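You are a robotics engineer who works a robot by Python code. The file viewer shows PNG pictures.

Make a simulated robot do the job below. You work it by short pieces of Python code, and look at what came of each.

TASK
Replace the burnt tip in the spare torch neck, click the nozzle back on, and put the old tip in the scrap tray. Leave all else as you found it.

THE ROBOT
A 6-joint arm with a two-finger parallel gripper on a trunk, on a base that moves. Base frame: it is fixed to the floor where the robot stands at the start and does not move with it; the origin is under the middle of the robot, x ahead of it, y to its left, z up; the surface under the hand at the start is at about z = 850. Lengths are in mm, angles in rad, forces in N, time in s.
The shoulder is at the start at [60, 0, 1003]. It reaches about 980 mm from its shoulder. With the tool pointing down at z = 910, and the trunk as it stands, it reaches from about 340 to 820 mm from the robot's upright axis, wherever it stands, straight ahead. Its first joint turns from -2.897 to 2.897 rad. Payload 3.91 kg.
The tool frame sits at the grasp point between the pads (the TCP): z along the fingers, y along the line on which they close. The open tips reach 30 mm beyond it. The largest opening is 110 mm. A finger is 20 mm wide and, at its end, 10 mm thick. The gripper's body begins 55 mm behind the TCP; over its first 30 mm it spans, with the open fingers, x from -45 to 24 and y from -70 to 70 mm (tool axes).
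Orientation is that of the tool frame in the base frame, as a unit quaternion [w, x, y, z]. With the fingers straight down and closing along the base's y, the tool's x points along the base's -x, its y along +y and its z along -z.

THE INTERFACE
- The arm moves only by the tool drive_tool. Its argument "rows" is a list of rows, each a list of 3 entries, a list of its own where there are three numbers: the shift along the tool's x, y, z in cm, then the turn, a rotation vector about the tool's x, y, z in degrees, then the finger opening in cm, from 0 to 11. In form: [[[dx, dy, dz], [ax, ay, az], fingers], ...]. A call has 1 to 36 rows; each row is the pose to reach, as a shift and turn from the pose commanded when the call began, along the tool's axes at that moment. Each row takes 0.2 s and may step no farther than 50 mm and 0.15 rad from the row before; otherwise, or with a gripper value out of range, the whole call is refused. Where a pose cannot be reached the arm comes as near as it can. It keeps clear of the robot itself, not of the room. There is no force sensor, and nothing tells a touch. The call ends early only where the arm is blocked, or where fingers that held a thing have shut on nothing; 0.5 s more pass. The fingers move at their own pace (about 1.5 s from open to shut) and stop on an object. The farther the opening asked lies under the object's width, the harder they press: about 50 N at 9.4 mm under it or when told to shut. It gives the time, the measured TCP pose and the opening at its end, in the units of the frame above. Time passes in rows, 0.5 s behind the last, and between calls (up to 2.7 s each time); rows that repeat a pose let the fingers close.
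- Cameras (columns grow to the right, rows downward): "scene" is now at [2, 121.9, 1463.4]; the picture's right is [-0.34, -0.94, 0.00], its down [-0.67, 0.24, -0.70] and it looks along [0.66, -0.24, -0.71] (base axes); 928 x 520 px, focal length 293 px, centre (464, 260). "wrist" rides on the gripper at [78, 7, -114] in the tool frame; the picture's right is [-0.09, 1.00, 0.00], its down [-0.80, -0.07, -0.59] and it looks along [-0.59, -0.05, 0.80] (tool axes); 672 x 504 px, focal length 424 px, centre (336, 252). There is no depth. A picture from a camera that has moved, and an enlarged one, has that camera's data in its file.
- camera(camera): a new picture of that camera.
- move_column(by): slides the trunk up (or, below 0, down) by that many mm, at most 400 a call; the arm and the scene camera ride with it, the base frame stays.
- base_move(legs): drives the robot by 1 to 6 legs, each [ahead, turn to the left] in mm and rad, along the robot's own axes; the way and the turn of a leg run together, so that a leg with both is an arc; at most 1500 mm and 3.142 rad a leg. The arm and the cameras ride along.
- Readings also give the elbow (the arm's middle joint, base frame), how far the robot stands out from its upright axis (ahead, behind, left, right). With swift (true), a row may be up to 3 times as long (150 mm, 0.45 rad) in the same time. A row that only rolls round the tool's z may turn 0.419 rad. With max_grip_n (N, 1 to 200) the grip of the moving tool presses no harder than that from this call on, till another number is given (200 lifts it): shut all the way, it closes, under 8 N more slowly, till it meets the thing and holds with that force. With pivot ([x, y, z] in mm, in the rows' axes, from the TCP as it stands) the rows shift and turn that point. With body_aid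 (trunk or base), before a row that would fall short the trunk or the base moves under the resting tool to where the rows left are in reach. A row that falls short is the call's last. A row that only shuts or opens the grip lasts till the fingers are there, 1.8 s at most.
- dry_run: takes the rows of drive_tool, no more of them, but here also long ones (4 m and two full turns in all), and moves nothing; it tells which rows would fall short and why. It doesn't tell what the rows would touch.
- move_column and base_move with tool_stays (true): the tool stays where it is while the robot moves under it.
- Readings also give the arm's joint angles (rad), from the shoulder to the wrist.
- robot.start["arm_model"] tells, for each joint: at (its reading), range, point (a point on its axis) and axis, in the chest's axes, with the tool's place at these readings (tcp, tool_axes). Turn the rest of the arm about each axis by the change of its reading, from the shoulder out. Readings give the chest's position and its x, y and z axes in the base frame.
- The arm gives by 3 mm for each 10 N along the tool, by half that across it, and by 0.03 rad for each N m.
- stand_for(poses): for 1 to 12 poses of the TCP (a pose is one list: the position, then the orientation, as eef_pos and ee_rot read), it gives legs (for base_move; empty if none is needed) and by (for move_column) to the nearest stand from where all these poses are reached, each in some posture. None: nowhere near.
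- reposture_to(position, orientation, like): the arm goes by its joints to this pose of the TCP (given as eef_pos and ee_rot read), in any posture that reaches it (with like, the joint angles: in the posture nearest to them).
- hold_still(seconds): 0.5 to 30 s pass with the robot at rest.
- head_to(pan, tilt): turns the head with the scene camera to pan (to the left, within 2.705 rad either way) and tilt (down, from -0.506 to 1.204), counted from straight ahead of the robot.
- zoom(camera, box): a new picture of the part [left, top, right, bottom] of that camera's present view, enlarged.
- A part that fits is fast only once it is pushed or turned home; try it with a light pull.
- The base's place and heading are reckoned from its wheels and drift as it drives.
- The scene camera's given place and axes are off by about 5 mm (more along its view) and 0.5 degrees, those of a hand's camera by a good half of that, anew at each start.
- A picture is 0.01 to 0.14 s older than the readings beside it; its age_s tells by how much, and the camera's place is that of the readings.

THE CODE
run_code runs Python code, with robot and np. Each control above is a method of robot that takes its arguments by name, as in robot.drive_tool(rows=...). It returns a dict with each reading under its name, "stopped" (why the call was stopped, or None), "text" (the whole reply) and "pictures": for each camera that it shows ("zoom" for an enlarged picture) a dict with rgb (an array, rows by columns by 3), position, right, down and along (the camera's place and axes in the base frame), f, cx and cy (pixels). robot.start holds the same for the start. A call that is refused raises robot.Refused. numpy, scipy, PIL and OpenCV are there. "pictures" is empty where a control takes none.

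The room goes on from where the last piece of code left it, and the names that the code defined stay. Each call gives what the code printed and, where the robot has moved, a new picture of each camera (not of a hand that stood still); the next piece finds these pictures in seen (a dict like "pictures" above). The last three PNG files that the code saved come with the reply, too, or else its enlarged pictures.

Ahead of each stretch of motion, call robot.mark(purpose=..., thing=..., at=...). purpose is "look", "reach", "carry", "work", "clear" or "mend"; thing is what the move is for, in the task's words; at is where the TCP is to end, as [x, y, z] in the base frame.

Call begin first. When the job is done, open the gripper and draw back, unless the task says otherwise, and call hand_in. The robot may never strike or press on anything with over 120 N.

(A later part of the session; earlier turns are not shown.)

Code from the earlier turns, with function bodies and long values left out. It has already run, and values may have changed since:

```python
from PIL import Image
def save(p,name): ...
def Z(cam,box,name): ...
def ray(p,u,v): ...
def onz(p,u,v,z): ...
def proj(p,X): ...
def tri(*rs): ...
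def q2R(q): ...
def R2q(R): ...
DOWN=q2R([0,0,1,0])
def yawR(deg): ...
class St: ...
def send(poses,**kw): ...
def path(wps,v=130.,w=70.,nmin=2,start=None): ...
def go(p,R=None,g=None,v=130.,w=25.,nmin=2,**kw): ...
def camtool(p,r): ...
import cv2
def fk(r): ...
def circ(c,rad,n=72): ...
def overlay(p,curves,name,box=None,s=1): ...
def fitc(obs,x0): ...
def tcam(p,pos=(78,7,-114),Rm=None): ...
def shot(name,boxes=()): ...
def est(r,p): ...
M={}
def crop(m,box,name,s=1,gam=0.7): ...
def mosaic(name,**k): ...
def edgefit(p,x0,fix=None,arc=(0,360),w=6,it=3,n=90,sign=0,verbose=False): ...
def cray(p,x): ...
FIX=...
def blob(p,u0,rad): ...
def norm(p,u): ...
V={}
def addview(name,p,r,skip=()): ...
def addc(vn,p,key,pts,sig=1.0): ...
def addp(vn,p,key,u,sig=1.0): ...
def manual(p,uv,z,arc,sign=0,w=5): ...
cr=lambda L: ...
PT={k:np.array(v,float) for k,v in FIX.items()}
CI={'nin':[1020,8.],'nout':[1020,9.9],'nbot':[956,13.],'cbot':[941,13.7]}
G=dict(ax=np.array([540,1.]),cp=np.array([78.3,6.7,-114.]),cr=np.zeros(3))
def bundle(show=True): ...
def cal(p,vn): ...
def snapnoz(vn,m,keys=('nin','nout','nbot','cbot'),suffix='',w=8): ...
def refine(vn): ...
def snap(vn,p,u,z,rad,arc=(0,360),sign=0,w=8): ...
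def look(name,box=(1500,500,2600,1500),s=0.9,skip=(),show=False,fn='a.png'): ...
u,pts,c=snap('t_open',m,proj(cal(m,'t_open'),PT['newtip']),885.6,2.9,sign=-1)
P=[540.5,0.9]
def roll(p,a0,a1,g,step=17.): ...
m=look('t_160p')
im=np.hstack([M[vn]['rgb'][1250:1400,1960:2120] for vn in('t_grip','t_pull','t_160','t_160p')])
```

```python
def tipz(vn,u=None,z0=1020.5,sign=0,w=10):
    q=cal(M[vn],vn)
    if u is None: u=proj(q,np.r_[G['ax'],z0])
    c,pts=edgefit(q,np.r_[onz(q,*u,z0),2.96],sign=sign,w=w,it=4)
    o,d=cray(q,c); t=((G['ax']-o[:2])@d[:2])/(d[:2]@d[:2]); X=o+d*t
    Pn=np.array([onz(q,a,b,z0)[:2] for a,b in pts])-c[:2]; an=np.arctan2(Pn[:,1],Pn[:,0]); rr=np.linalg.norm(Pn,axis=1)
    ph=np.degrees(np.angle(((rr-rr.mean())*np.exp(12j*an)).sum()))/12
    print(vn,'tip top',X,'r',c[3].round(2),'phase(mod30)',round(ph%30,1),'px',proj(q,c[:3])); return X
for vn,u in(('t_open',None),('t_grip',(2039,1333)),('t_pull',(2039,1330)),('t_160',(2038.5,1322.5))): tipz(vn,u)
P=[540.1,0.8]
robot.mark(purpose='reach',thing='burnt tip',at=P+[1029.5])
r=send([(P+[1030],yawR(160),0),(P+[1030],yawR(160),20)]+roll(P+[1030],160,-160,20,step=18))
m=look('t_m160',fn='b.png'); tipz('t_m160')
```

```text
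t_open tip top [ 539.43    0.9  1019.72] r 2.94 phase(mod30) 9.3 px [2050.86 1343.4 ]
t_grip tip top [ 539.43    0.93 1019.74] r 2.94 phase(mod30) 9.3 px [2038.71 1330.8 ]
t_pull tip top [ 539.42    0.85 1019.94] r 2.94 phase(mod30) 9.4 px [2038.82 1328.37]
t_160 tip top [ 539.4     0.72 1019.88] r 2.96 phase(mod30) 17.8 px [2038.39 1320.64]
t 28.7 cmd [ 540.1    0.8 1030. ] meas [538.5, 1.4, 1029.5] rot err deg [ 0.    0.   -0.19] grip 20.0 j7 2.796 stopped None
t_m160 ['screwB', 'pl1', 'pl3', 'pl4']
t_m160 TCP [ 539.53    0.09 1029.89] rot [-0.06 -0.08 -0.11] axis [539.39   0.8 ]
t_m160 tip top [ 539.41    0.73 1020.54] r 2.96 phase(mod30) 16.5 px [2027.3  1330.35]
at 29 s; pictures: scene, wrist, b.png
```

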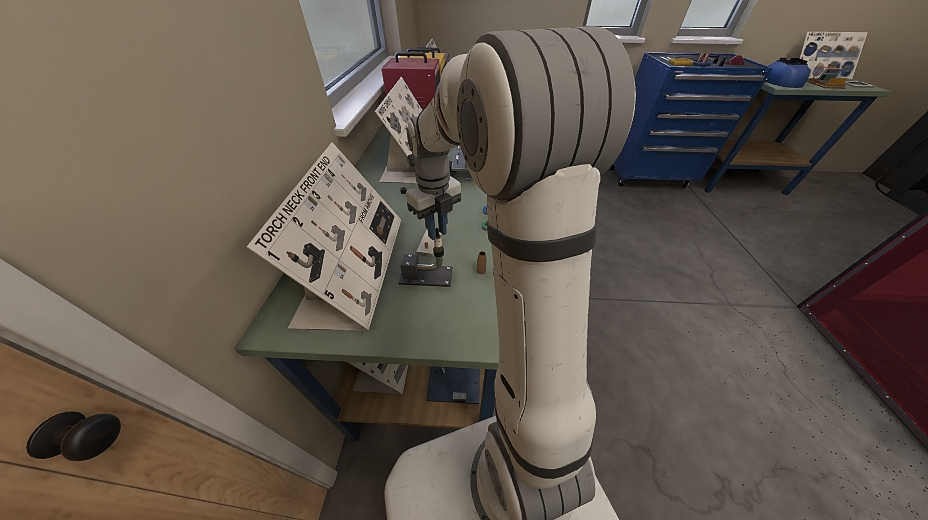

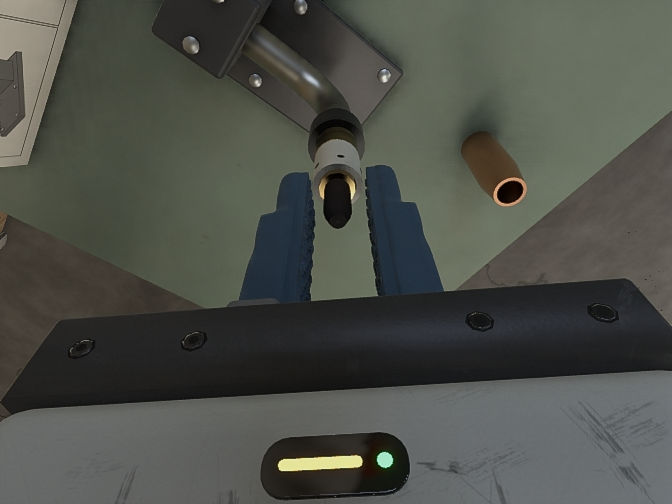

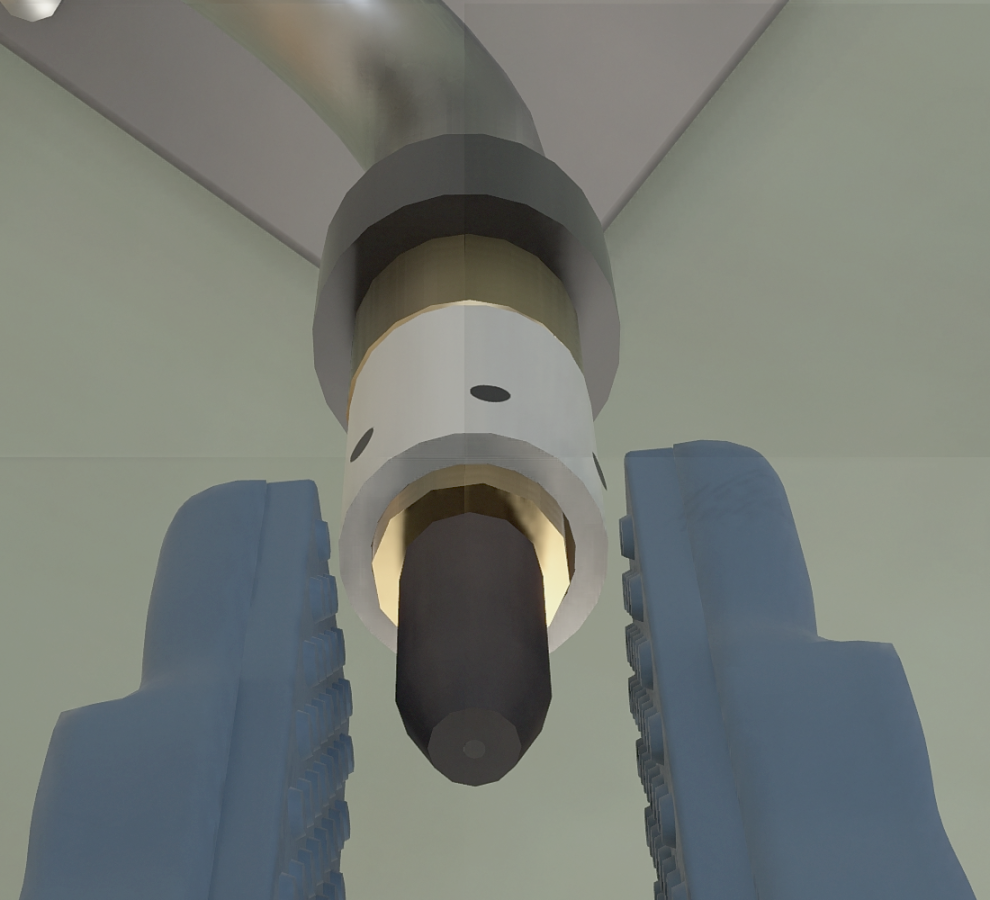

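```python
def addring(vn,keys=('din','cbot'),arc=(70,290)):
    p=M[vn]; q=cal(p,vn)
    for k in keys:
        c,pts=edgefit(q,np.r_[G['ax'],CI[k]],arc=arc if k=='din' else (112,248),sign=0 if k=='din' else 1,w=5); addc(vn,p,k,pts); print(vn,k,c,len(pts))
addring('t_m160',arc=(110,250)); addring('t_160',('cbot',)); addring('t_open',('cbot',)); bundle()
for vn in('t_open','t_160','t_m160'): tipz(vn,z0=1020.1)
P=[540.0,1.1]
r=send([(P+[1030],yawR(-160),14),(P+[1030],yawR(-160),0)])
robot.mark(purpose='work',thing='burnt tip',at=P+[1033.5])
r=send([(P+[1031.5],yawR(-155),0)]+roll(P+[1031.5],-155,155,0,step=17)+[(P+[1033],yawR(160),0),(P+[1034.5],yawR(160),0)])
m=look('t_480'); tipz('t_480',(2038,1330))
```

```text
t_m160 din [538.     0.9  994.71   6.57] 78
t_m160 cbot [538.77   0.44 938.36  12.92] 47
t_160 cbot [538.71   0.74 938.36  12.99] 70
t_open cbot [539.34   0.85 938.36  13.44] 90
  big t_m160 din 10.318644915941112
  big t_m160 cbot 7.656671602974741
cost 143.4 cam [  78.51    5.03 -115.65] [0.25 0.18 0.47] [-0.37  0.17  0.07] [0.02 0.04 0.11] axis [539.24   0.78] [0.14 0.13]
  t_pull [ 540.1     0.83 1028.52] [-0.07  0.24 -0.11] d [-0.1  -0.17 -0.49 -0.01 -0.01  0.03]
  t_160 [ 539.      1.02 1029.56] [  0.46   0.   160.04] d [-0.04  0.08 -0.36 -0.04  0.   -0.07]
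  t_160p [ 538.94    1.03 1029.57] [  0.4    0.02 160.1 ] d [ 0.08 -0.34 -0.21 -0.04 -0.02 -0.03]
  t_m160 [ 539.54    0.04 1029.89] [   0.1    -0.04 -160.12] d [ 0.18 -0.35  0.48  0.    0.    0.01]
  screwA [582.44  69.68 912.97] [0.22 0.2  0.48]
  pl1 [532.2   52.23 859.06] [0.19 0.17 0.54]
  newtip [652.7   11.53 886.39] [0.69 0.27 1.08]
  hole [700.89 -16.87 863.36] [0.67 0.36 0.95]
  oldtip [ 538.95    0.86 1020.54] [0.34 0.15 0.63]
  nin [1022.63    7.93] [0.45 0.02]
  nout [1022.63    9.79] [0.45 0.02]
  nbot [954.62  12.95] [0.49 0.05]
  cbot [938.42  13.36] [0.47 0.04]
  din [994.92   7.49] [0.46 0.02]
t_open tip top [ 539.25    0.89 1019.95] r 2.95 phase(mod30) 9.4 px [2050.84 1343.4 ]
t_160 tip top [ 539.29    0.89 1019.68] r 2.97 phase(mod30) 18.0 px [2038.37 1320.68]
t_m160 tip top [ 539.28    0.66 1020.29] r 2.97 phase(mod30) 16.7 px [2027.29 1330.36]
t 29.6 cmd [ 540.     1.1 1030. ] meas [539.9, 0.2, 1031.3] rot err deg [ 0.    0.   -0.19] grip 8.9 j7 2.798 stopped None
t 34.1 cmd [ 540.     1.1 1034.5] meas [538.9, 1.7, 1031.1] rot err deg [ 0.02  0.11 -0.15] grip 8.9 j7 -2.787 stopped None
t_480 ['screwA', 'screwB', 'pl1', 'pl2', 'pl3', 'pl4']
  big t_m160 din 10.320779344133864
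  big t_m160 cbot 7.6407516346001705
t_480 TCP [ 539.45    0.87 1031.75] rot [-0.14  0.13 -0.18] axis [539.22   0.77]
t_480 tip top [ 539.25    0.85 1021.3 ] r 2.98 phase(mod30) 6.4 px [2040.01 1323.18]
at 34 s; pictures: scene, wrist, a.png
```

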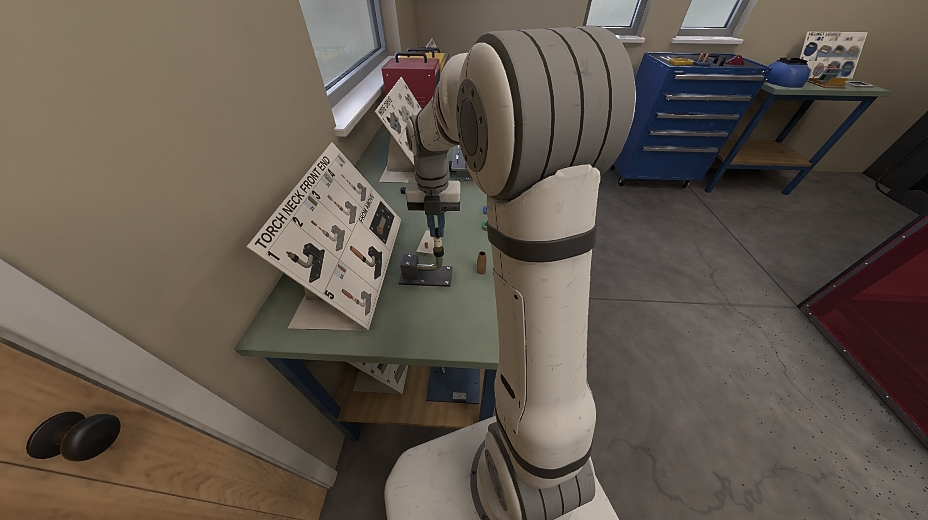

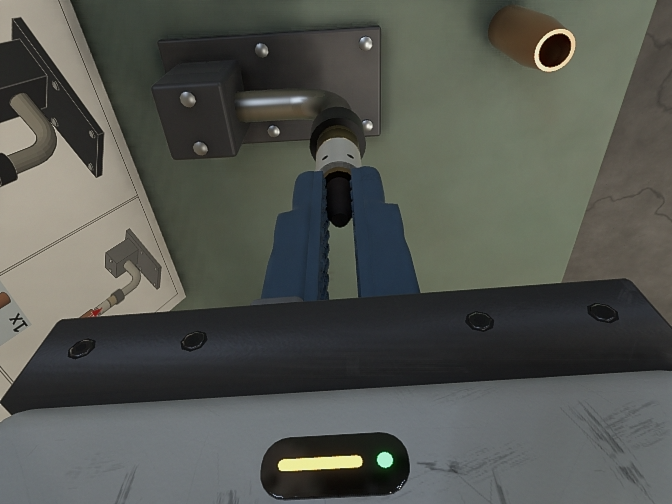

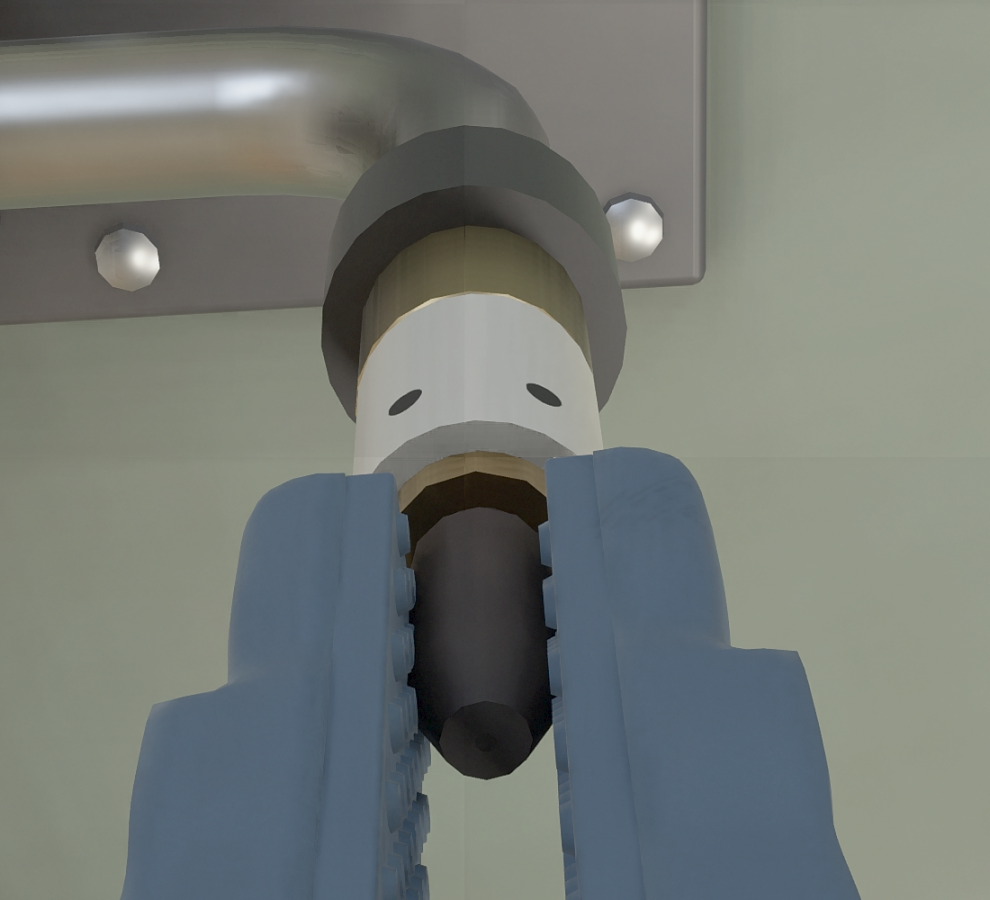

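```python
V['t_m160']['circ']={}; V['t_160']['circ']={}; bundle(False)
robot.mark(purpose='reach',thing='burnt tip',at=P+[1031])
r=send([(P+[1031.5],yawR(160),0),(P+[1031.5],yawR(160),20)]+roll(P+[1031],160,-160,20,step=18)+[(P+[1031],yawR(-160),0)])
robot.mark(purpose='work',thing='burnt tip',at=P+[1036])
r=send([(P+[1032.5],yawR(-155),0)]+roll(P+[1032.5],-155,155,0,step=17)+[(P+[1034.5],yawR(160),0),(P+[1036],yawR(160),0)])
m=look('t_800'); tipz('t_800',(2039,1326))
```

```text
t 39.4 cmd [ 540.     1.1 1031. ] meas [539.8, 1.4, 1029.9] rot err deg [ 0.07  0.25 -0.19] grip 8.8 j7 2.793 stopped None
t 44.0 cmd [ 540.     1.1 1036. ] meas [539.9, 1.3, 1031.3] rot err deg [ 0.04  0.23 -0.28] grip 8.9 j7 -2.787 stopped None
t_800 ['screwA', 'screwB', 'pl1', 'pl2', 'pl3', 'pl4']
t_800 TCP [ 539.75    0.79 1031.98] rot [-0.06  0.25 -0.16] axis [539.32   0.84]
t_800 tip top [ 539.32    0.84 1022.71] r 3.01 phase(mod30) 25.1 px [2040.5  1336.94]
at 44 s; pictures: scene, wrist, a.png
```

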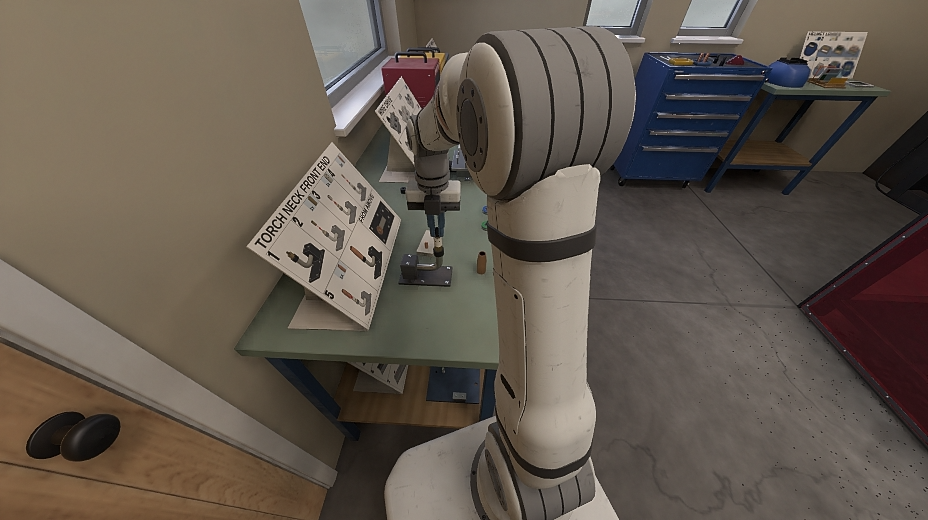

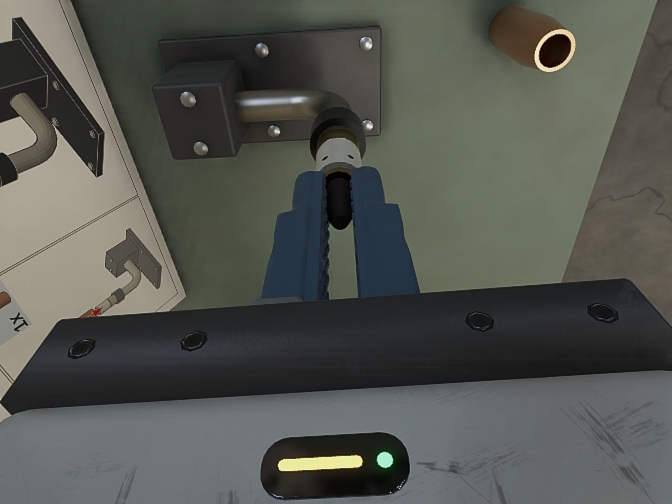

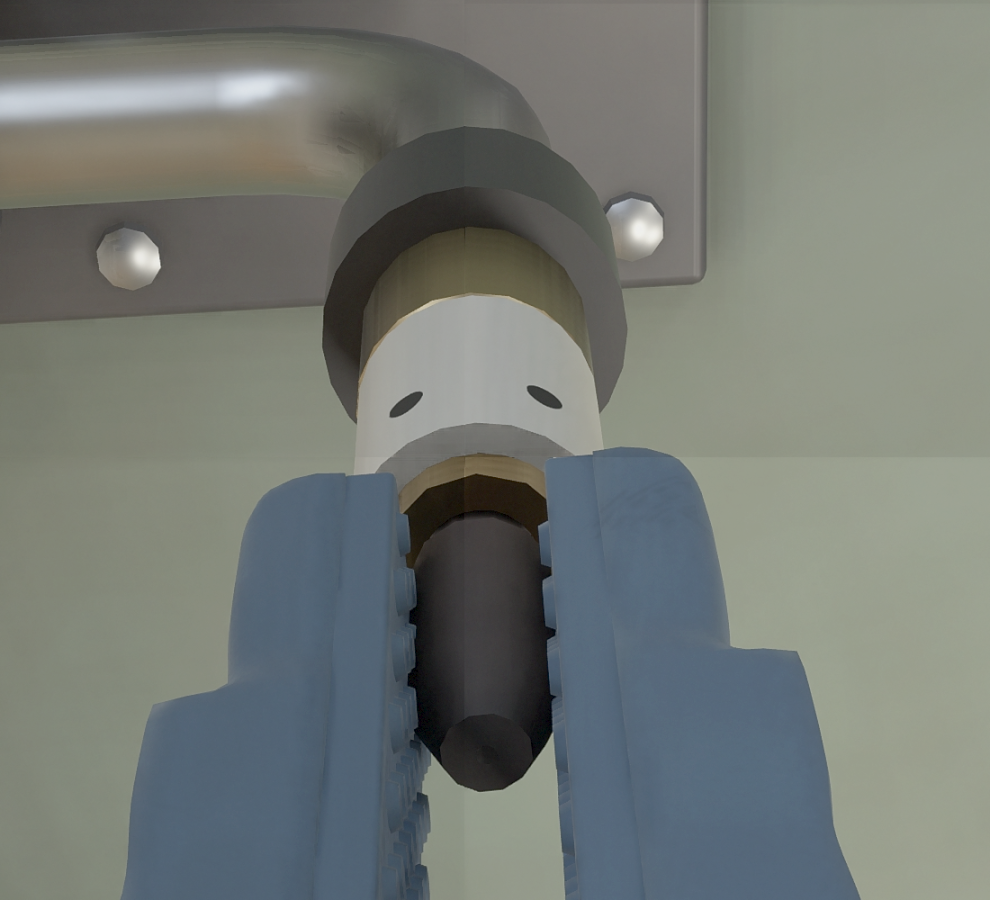

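```python
def unstroke(z,name):
    robot.mark(purpose='reach',thing='burnt tip',at=P+[z])
    r=send([(P+[z],yawR(160),0),(P+[z],yawR(160),20)]+roll(P+[z],160,-160,20,step=18)+[(P+[z],yawR(-160),0)])
    robot.mark(purpose='work',thing='burnt tip',at=P+[z+5])
    r=send([(P+[z+1.5],yawR(-155),0)]+roll(P+[z+1.5],-155,155,0,step=17)+[(P+[z+3.5],yawR(160),0),(P+[z+5],yawR(160),0)])
    m=look(name); return tipz(name,(2040,1336))
P=[539.8,1.0]
unstroke(1032,'t_1120')
```

```text
t 49.3 cmd [ 539.8    1.  1032. ] meas [540.2, 0.8, 1031.3] rot err deg [-0.04  0.23  0.15] grip 8.6 j7 2.796 stopped None
t 53.9 cmd [ 539.8    1.  1037. ] meas [539.3, 1.1, 1032.7] rot err deg [-0.07  0.25 -0.04] grip 8.6 j7 -2.791 stopped None
t_1120 ['screwA', 'screwB', 'pl1', 'pl2', 'pl3', 'pl4']
t_1120 TCP [ 539.13    0.93 1032.99] rot [-0.02  0.24  0.06] axis [539.34   0.85]
t_1120 tip top [ 539.31    0.77 1023.94] r 3.03 phase(mod30) 18.6 px [2039.34 1329.62]
at 54 s; pictures: scene, wrist, a.png
```

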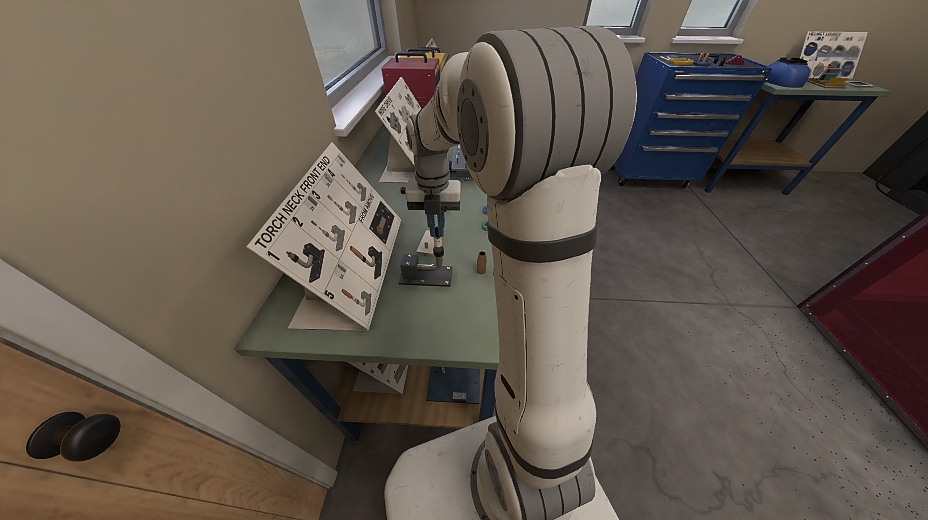

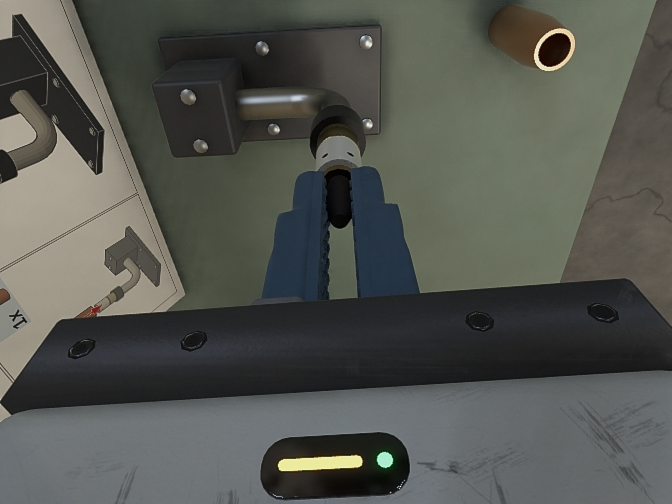

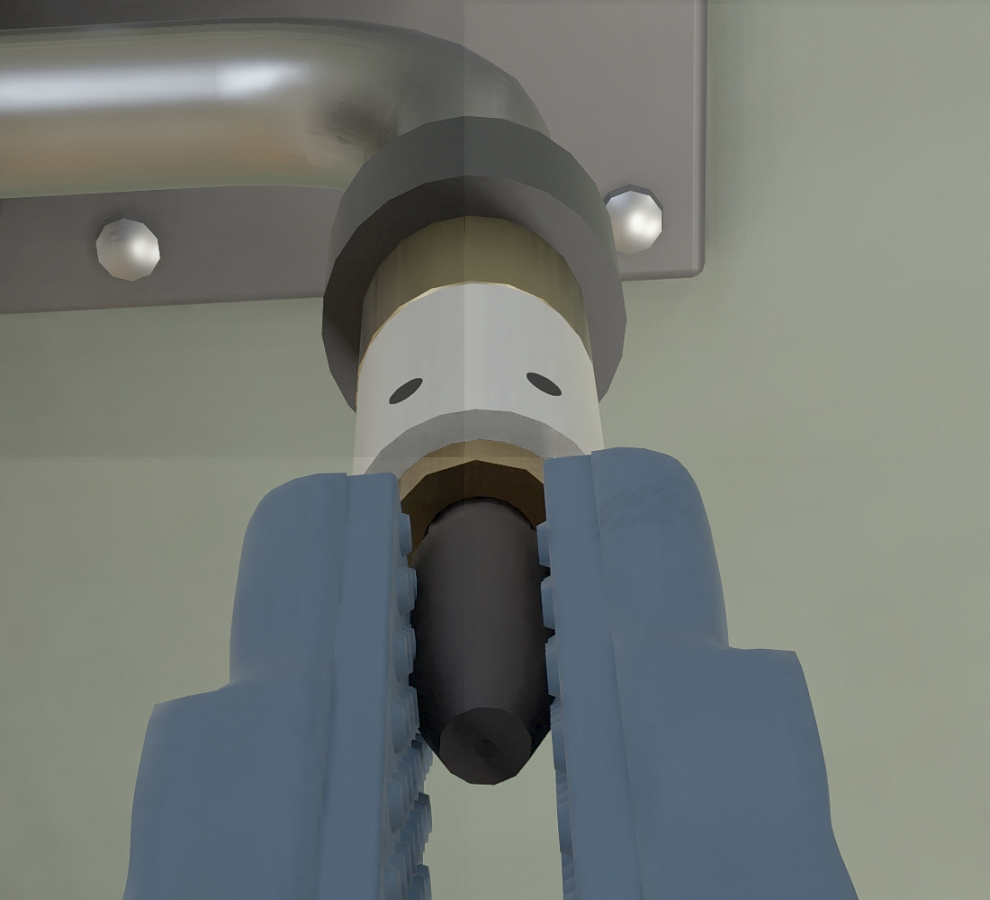

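```python
unstroke(1033,'t_1440')
```

```text
t 59.2 cmd [ 539.8    1.  1033. ] meas [539.6, -0.0, 1032.4] rot err deg [0.07 0.25 0.04] grip 8.9 j7 2.796 stopped None
t 63.7 cmd [ 539.8    1.  1038. ] meas [538.4, -0.3, 1033.4] rot err deg [-0.09  0.13 -0.04] grip 8.9 j7 -2.789 stopped None
t_1440 ['screwA', 'screwB', 'pl1', 'pl2', 'pl3', 'pl4']
t_1440 TCP [ 539.44    0.8  1033.27] rot [-0.1   0.13 -0.11] axis [539.29   0.81]
t_1440 tip top [ 539.26    0.75 1024.99] r 3.06 phase(mod30) 5.3 px [2040.68 1342.59]
at 64 s; pictures: scene, wrist, a.png
```

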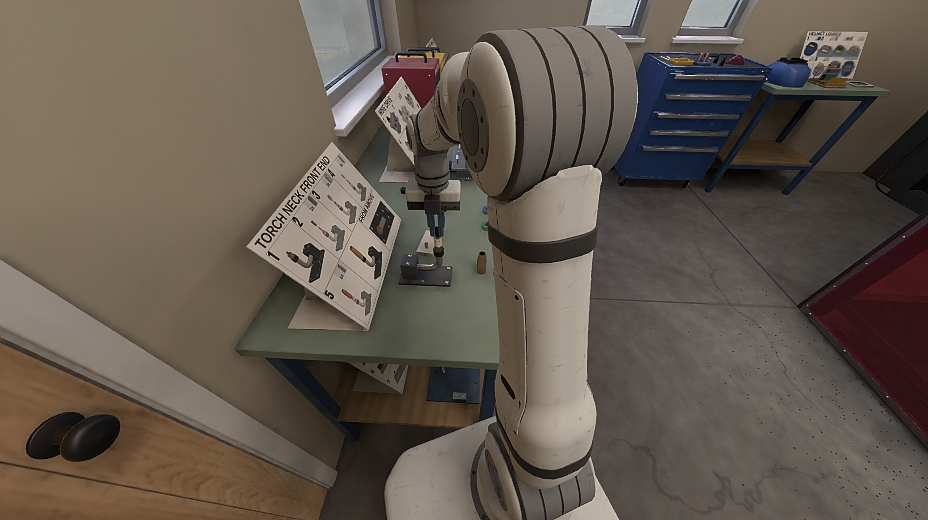

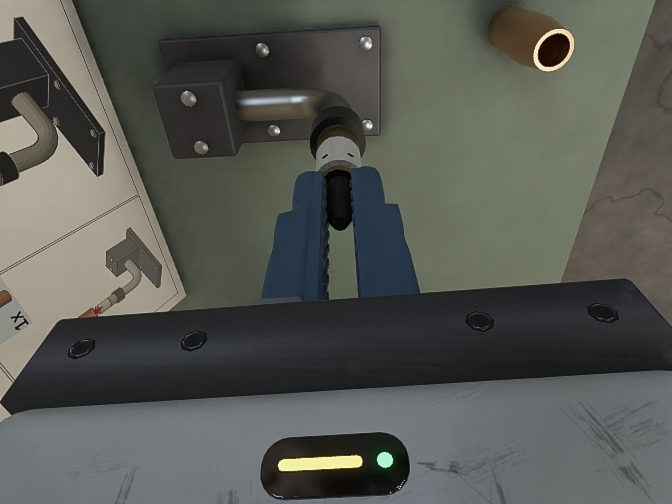

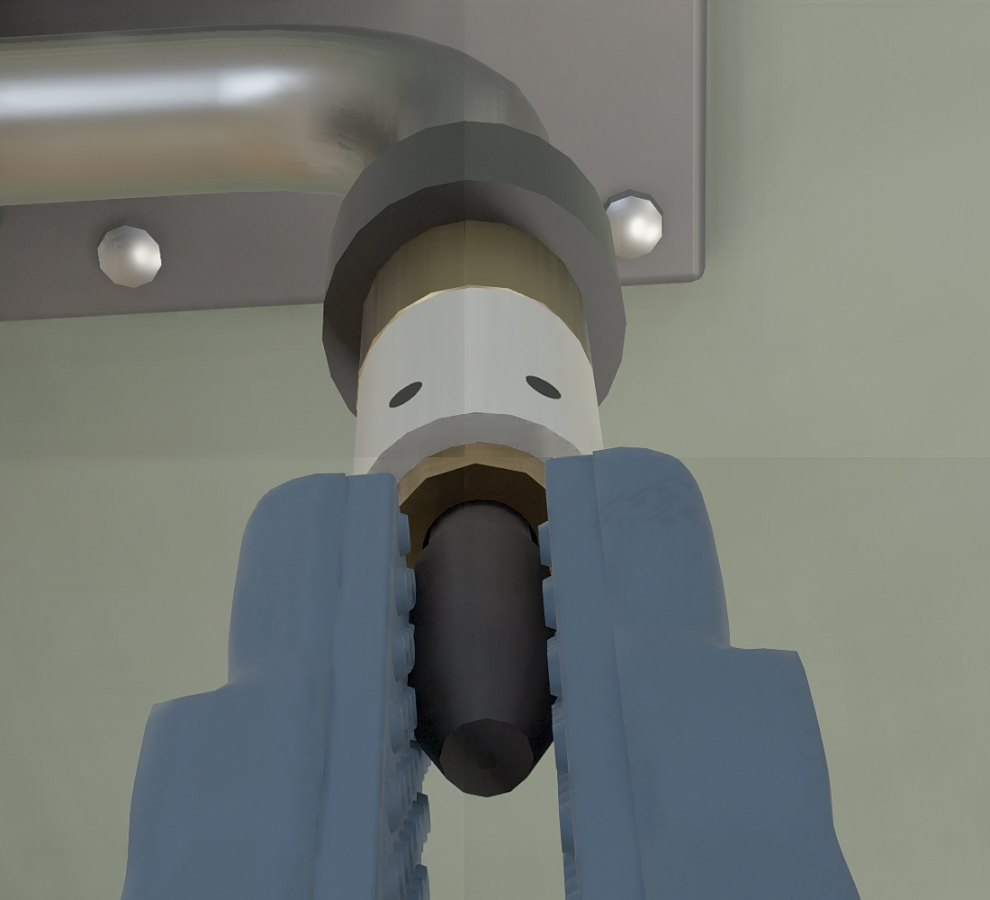

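```python
tot=1440; z=1034.2
for i in range(2):
    tot+=320; nm='t_%d'%tot; X=unstroke(z,nm)
    if V[nm]['p'][2]>z+2.8: print('free'); break
    z+=1.2
```

```text
t 69.2 cmd [ 539.8    1.  1034.2] meas [539.0, 0.8, 1034.0] rot err deg [-0.15  0.21 -0.08] grip 8.9 j7 2.8 stopped None
t 74.2 cmd [ 539.8    1.  1039.2] meas [540.0, -0.8, 1039.1] rot err deg [ 0.13  0.09 -0.15] grip 8.9 j7 -2.789 stopped None
t_1760 ['screwA', 'screwB', 'pl1', 'pl2', 'pl3', 'pl4']
t_1760 TCP [ 539.05    0.35 1039.24] rot [ 0.12  0.07 -0.17] axis [539.3   0.8]
t_1760 tip top [ 539.04    0.22 1030.87] r 3.17 phase(mod30) 24.9 px [2041.18 1338.86]
free
at 74 s; pictures: scene, wrist, a.png
```

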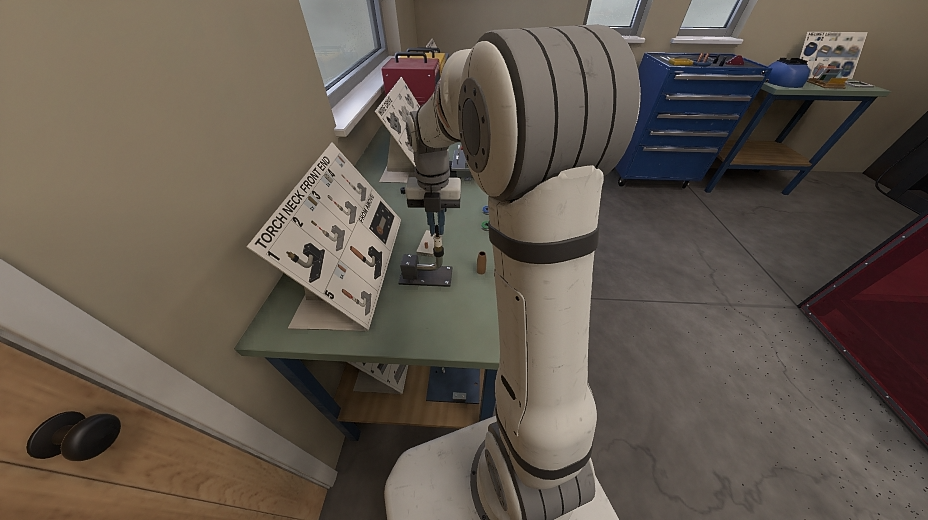

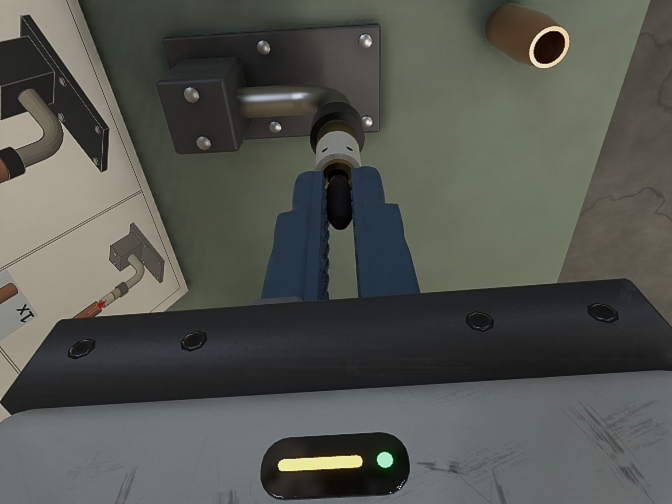

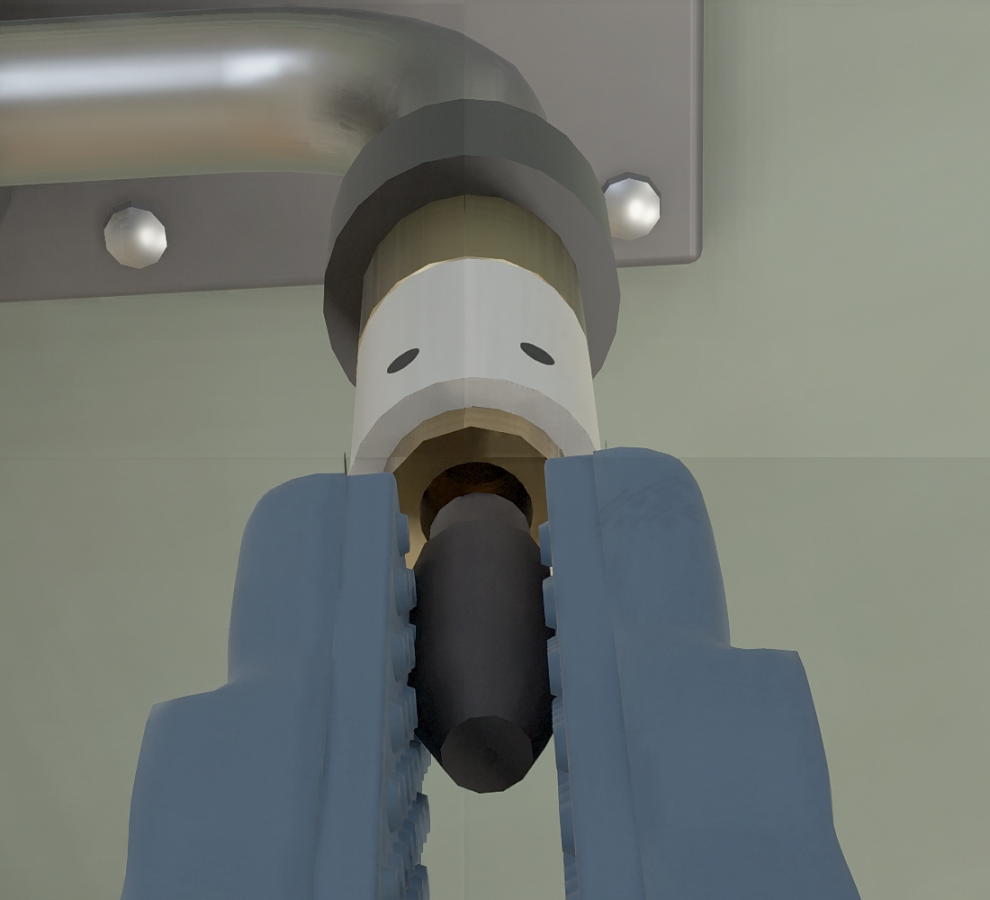

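```python
R160=yawR(160)
robot.mark(purpose='carry',thing='burnt tip',at=[701,-17,896])
ps=path([(P+[1052],R160,0),([585,-4,1056],R160,0),([680,-15,1005],R160,0),([701.2,-16.7,950],R160,0),([701.2,-16.7,916],R160,0)],v=100)
r=send(ps)
m=mosaic('b_over',x0=0); print(est(r,m)); crop(m,[1400,600,2800,1840],'a.png',0.75)
S7=Z('scene',[400,205,470,265],'b.png')
```

```text
t 77.3 cmd [701.2 -16.7 916. ] meas [700.6, -16.1, 915.3] rot err deg [ 0.13  0.09 -0.15] grip 8.9 j7 -2.817 stopped None
    [700.6 -16.1 915.3] [ 0.13  0.09 -0.15]
    [700.13 -16.68 915.67] [ 0.1   0.08 -0.25]
    [700.79 -17.55 916.02] [ 0.14  0.11 -0.17]
[700.51 -16.77 915.66]
at 77 s; pictures: scene, wrist, a.png, b.png
```

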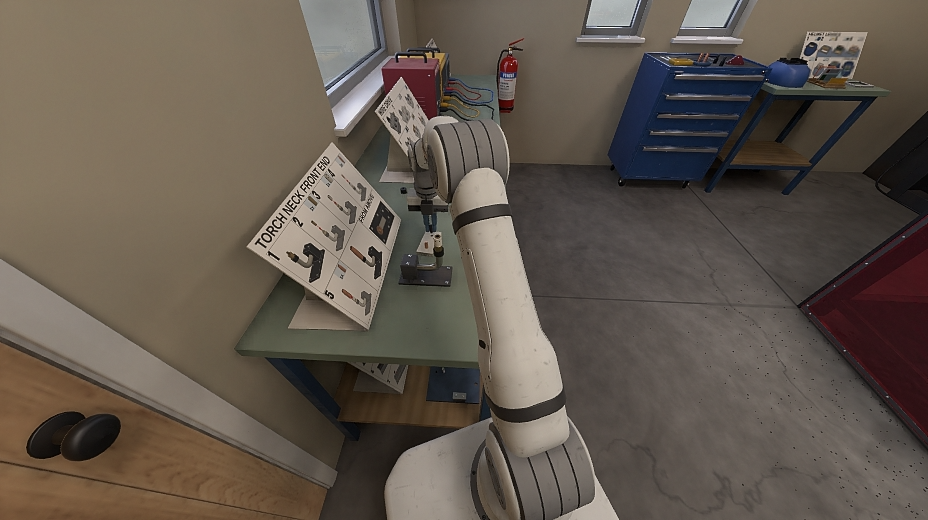

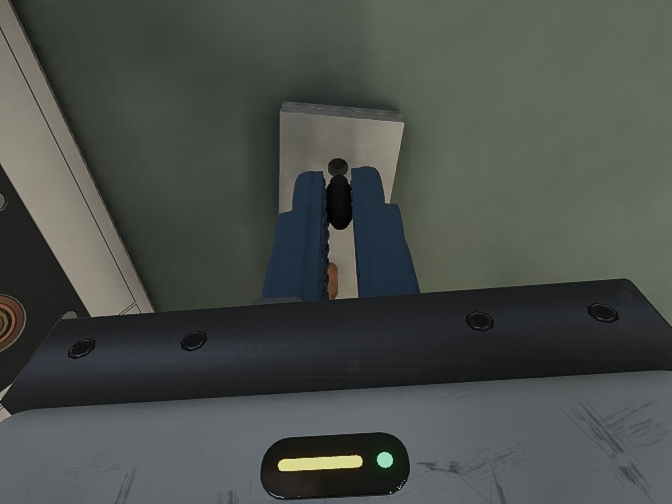

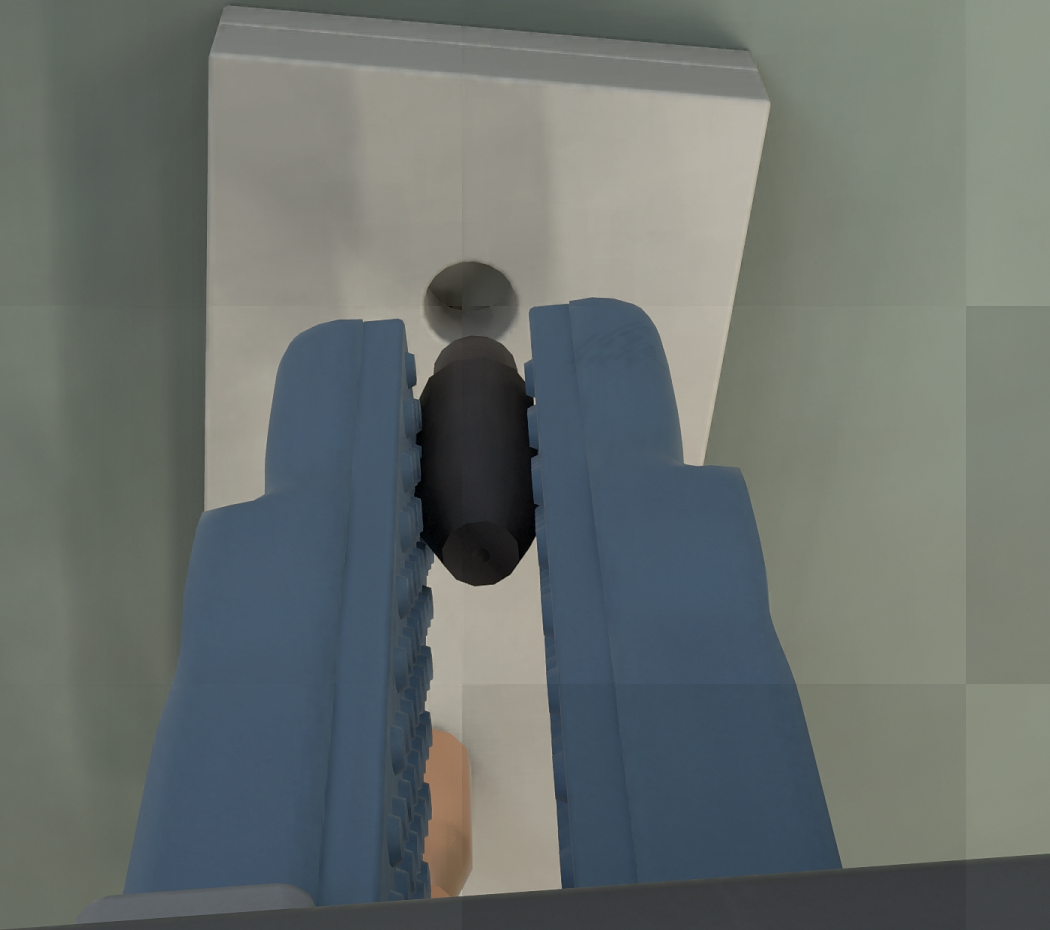

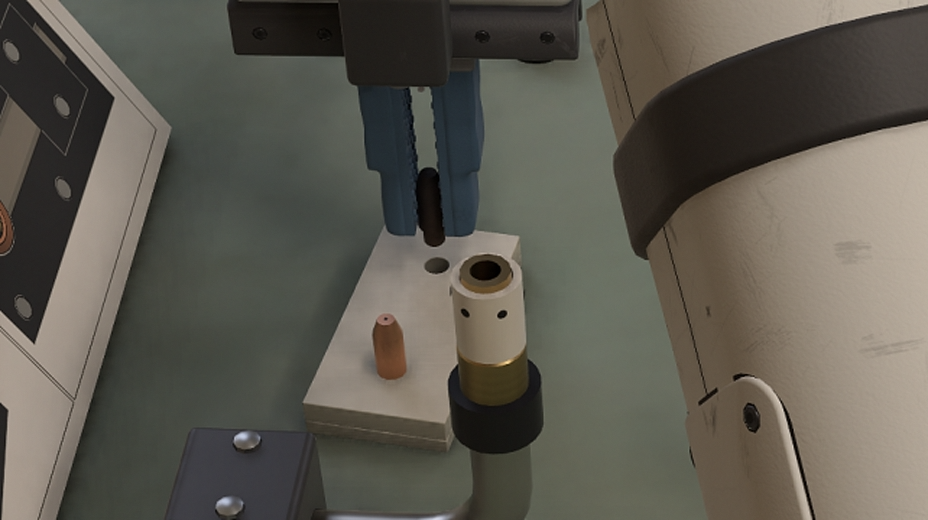

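```python
addview('b_over',m,m['r'],skip=tuple(FIX))
u,pts,c=snap('b_over',m,(1400+471/.75,600+303/.75),863.3,4.45,arc=(-160,120),sign=1); addp('b_over',m,'hole',u,1.)
bundle()
def toolcam(p): return tcam(p,G['cp'],G['Rm'])
def inhand(vn,u,z0=8.3,sign=0):
    q=toolcam(M[vn]); c,pts=edgefit(q,np.r_[onz(q,*u,z0),2.96],sign=sign,w=10,it=4,verbose=True); return c
# tip in hand at the last grip (seated on the axis then)
for vn in('t_grip','t_480','t_800','t_1120','t_1440'):
    print(vn,V[vn]['R'].inv().apply(np.r_[G['ax'],1010]-V[vn]['p']))
c=inhand('b_over',(2041,1339))
q=toolcam(m)
for z in(38,40,42,44): edgefit(q,np.r_[onz(q,1400+475/.75,600+373/.75,z),3.7],arc=(-80,80),sign=1,verbose=True)
for z in(30,32,34): edgefit(q,np.r_[onz(q,1400+476/.75,600+412/.75,z),4.95],arc=(-65,65),sign=1,verbose=True)
q=cal(m,'b_over')
print(edgefit(q,np.r_[PT['hole'],4.45],arc=(-160,120),sign=1)[0])
```

```text
b_over []
edgefit [700.64 -16.58 863.3    4.45] med res 0.02
cost 66.3 cam [  78.44    4.98 -115.74] [0.25 0.17 0.45] [-0.36  0.2   0.02] [0.02 0.04 0.09] axis [539.3    0.81] [0.16 0.11]
  t_1120 [ 539.04    0.89 1033.01] [  0.34   0.08 160.06] d [-0.25 -0.09 -0.26 -0.01  0.03  0.03]
  t_1440 [ 539.44    0.8  1033.29] [  0.16   0.17 159.89] d [ 0.8   0.44 -0.12  0.01 -0.03 -0.08]
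  t_1760 [ 539.05    0.36 1039.24] [  0.13  -0.15 159.83] d [ 0.02  0.11 -0.22 -0.01 -0.02  0.03]
  b_over [700.37 -16.94 915.65] [  0.16  -0.15 159.79] d [-0.01 -0.1  -0.02 -0.    0.   -0.  ]
  screwA [582.24  69.7  913.08] [0.17 0.16 0.45]
  pl1 [532.04  52.23 859.07] [0.14 0.14 0.51]
  newtip [652.56  11.63 886.42] [0.67 0.22 1.05]
  hole [700.69 -16.72 863.44] [0.29 0.27 0.56]
  oldtip [ 539.      0.9  1020.53] [0.35 0.13 0.63]
  nin [1022.61    7.94] [0.46 0.02]
  nout [1022.61    9.8 ] [0.46 0.03]
  nbot [954.48  12.98] [0.53 0.05]
  cbot [938.49  13.47] [0.55 0.06]
  din [994.89   7.52] [0.49 0.03]
t_grip [ 0.63 -0.08 18.33]
t_480 [ 0.04 -0.   21.82]
t_800 [-0.3   0.03 22.03]
t_1120 [ 0.36 -0.05 23.01]
t_1440 [-0.1  -0.02 23.29]
edgefit [0.09 0.12 8.3  2.93] med res 0.031
edgefit [ 0.3   0.05 38.    3.74] med res 0.017
edgefit [-0.72 -0.01 40.    3.79] med res 0.016
edgefit [-1.73 -0.08 42.    3.83] med res 0.018
edgefit [-2.75 -0.14 44.    3.88] med res 0.018
edgefit [ 0.96  0.1  30.    4.93] med res 0.041
edgefit [-0.09  0.03 32.    4.99] med res 0.04
edgefit [-1.16 -0.03 34.    5.06] med res 0.042
[700.7  -16.71 863.44   4.44]
at 77 s; pictures: none, as the robot has not moved
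```

```python
H=[701.6,-16.5]
r=send([(H+[z],R160,0) for z in(912,907,903,900,897.5,896)]); print(fk(r)[0])
m=mosaic('b_in',x0=224,x1=448); crop(m,[1400,600,2600,1840],'b.png',0.6); e=est(r,m); print(e)
c=inhand('b_in',(2041,1339))
if e[2]<897.3 and abs(c[0])<0.6:
    robot.mark(purpose='clear',thing='burnt tip',at=H+[896])
    r=send([(H+[896],R160,23)])
    N=[653.2,11.8]
    robot.mark(purpose='reach',thing='new tip',at=N+[896])
    r=send(path([(H+[920],R160,23),([690,-9.7,932],R160,23),([664,5.5,932],R160,23),(N+[920],R160,23),(N+[896],R160,23)],v=60))
    m=mosaic('nt_open'); print(est(r,m)); crop(m,[1400,300,2800,1840],'a.png',0.65)
```

```text
t 78.7 cmd [701.6 -16.5 896. ] meas [701.3, -16.5, 894.6] rot err deg [ 0.15  0.21 -0.15] grip 8.9 j7 -2.817 stopped None
[700.74 -16.7  896.06]
    [701.3 -16.5 894.6] [ 0.15  0.21 -0.15]
    [700.74 -16.7  896.06] [ 0.1   0.12 -0.26]
    [701.93 -17.88 896.01] [ 0.05  0.22 -0.13]
[701.32 -17.03 895.56]
edgefit [0.1  0.12 8.3  2.93] med res 0.031
t 79.4 cmd [701.6 -16.5 896. ] meas [701.6, -16.4, 894.2] rot err deg [ 0.04  0.23 -0.15] grip 22.6 j7 -2.817 stopped None
t 81.8 cmd [653.2  11.8 896. ] meas [651.9, 11.7, 896.0] rot err deg [ 0.04  0.23 -0.15] grip 22.6 j7 -2.772 stopped None
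    [651.9  11.7 896. ] [ 0.04  0.23 -0.15]
    [651.97  12.49 895.62] [ 0.09  0.2  -0.15]
    [653.55  11.39 895.24] [ 0.19  0.19 -0.21]
[652.47  11.86 895.62]
at 82 s; pictures: scene, wrist, b.png, a.png
```

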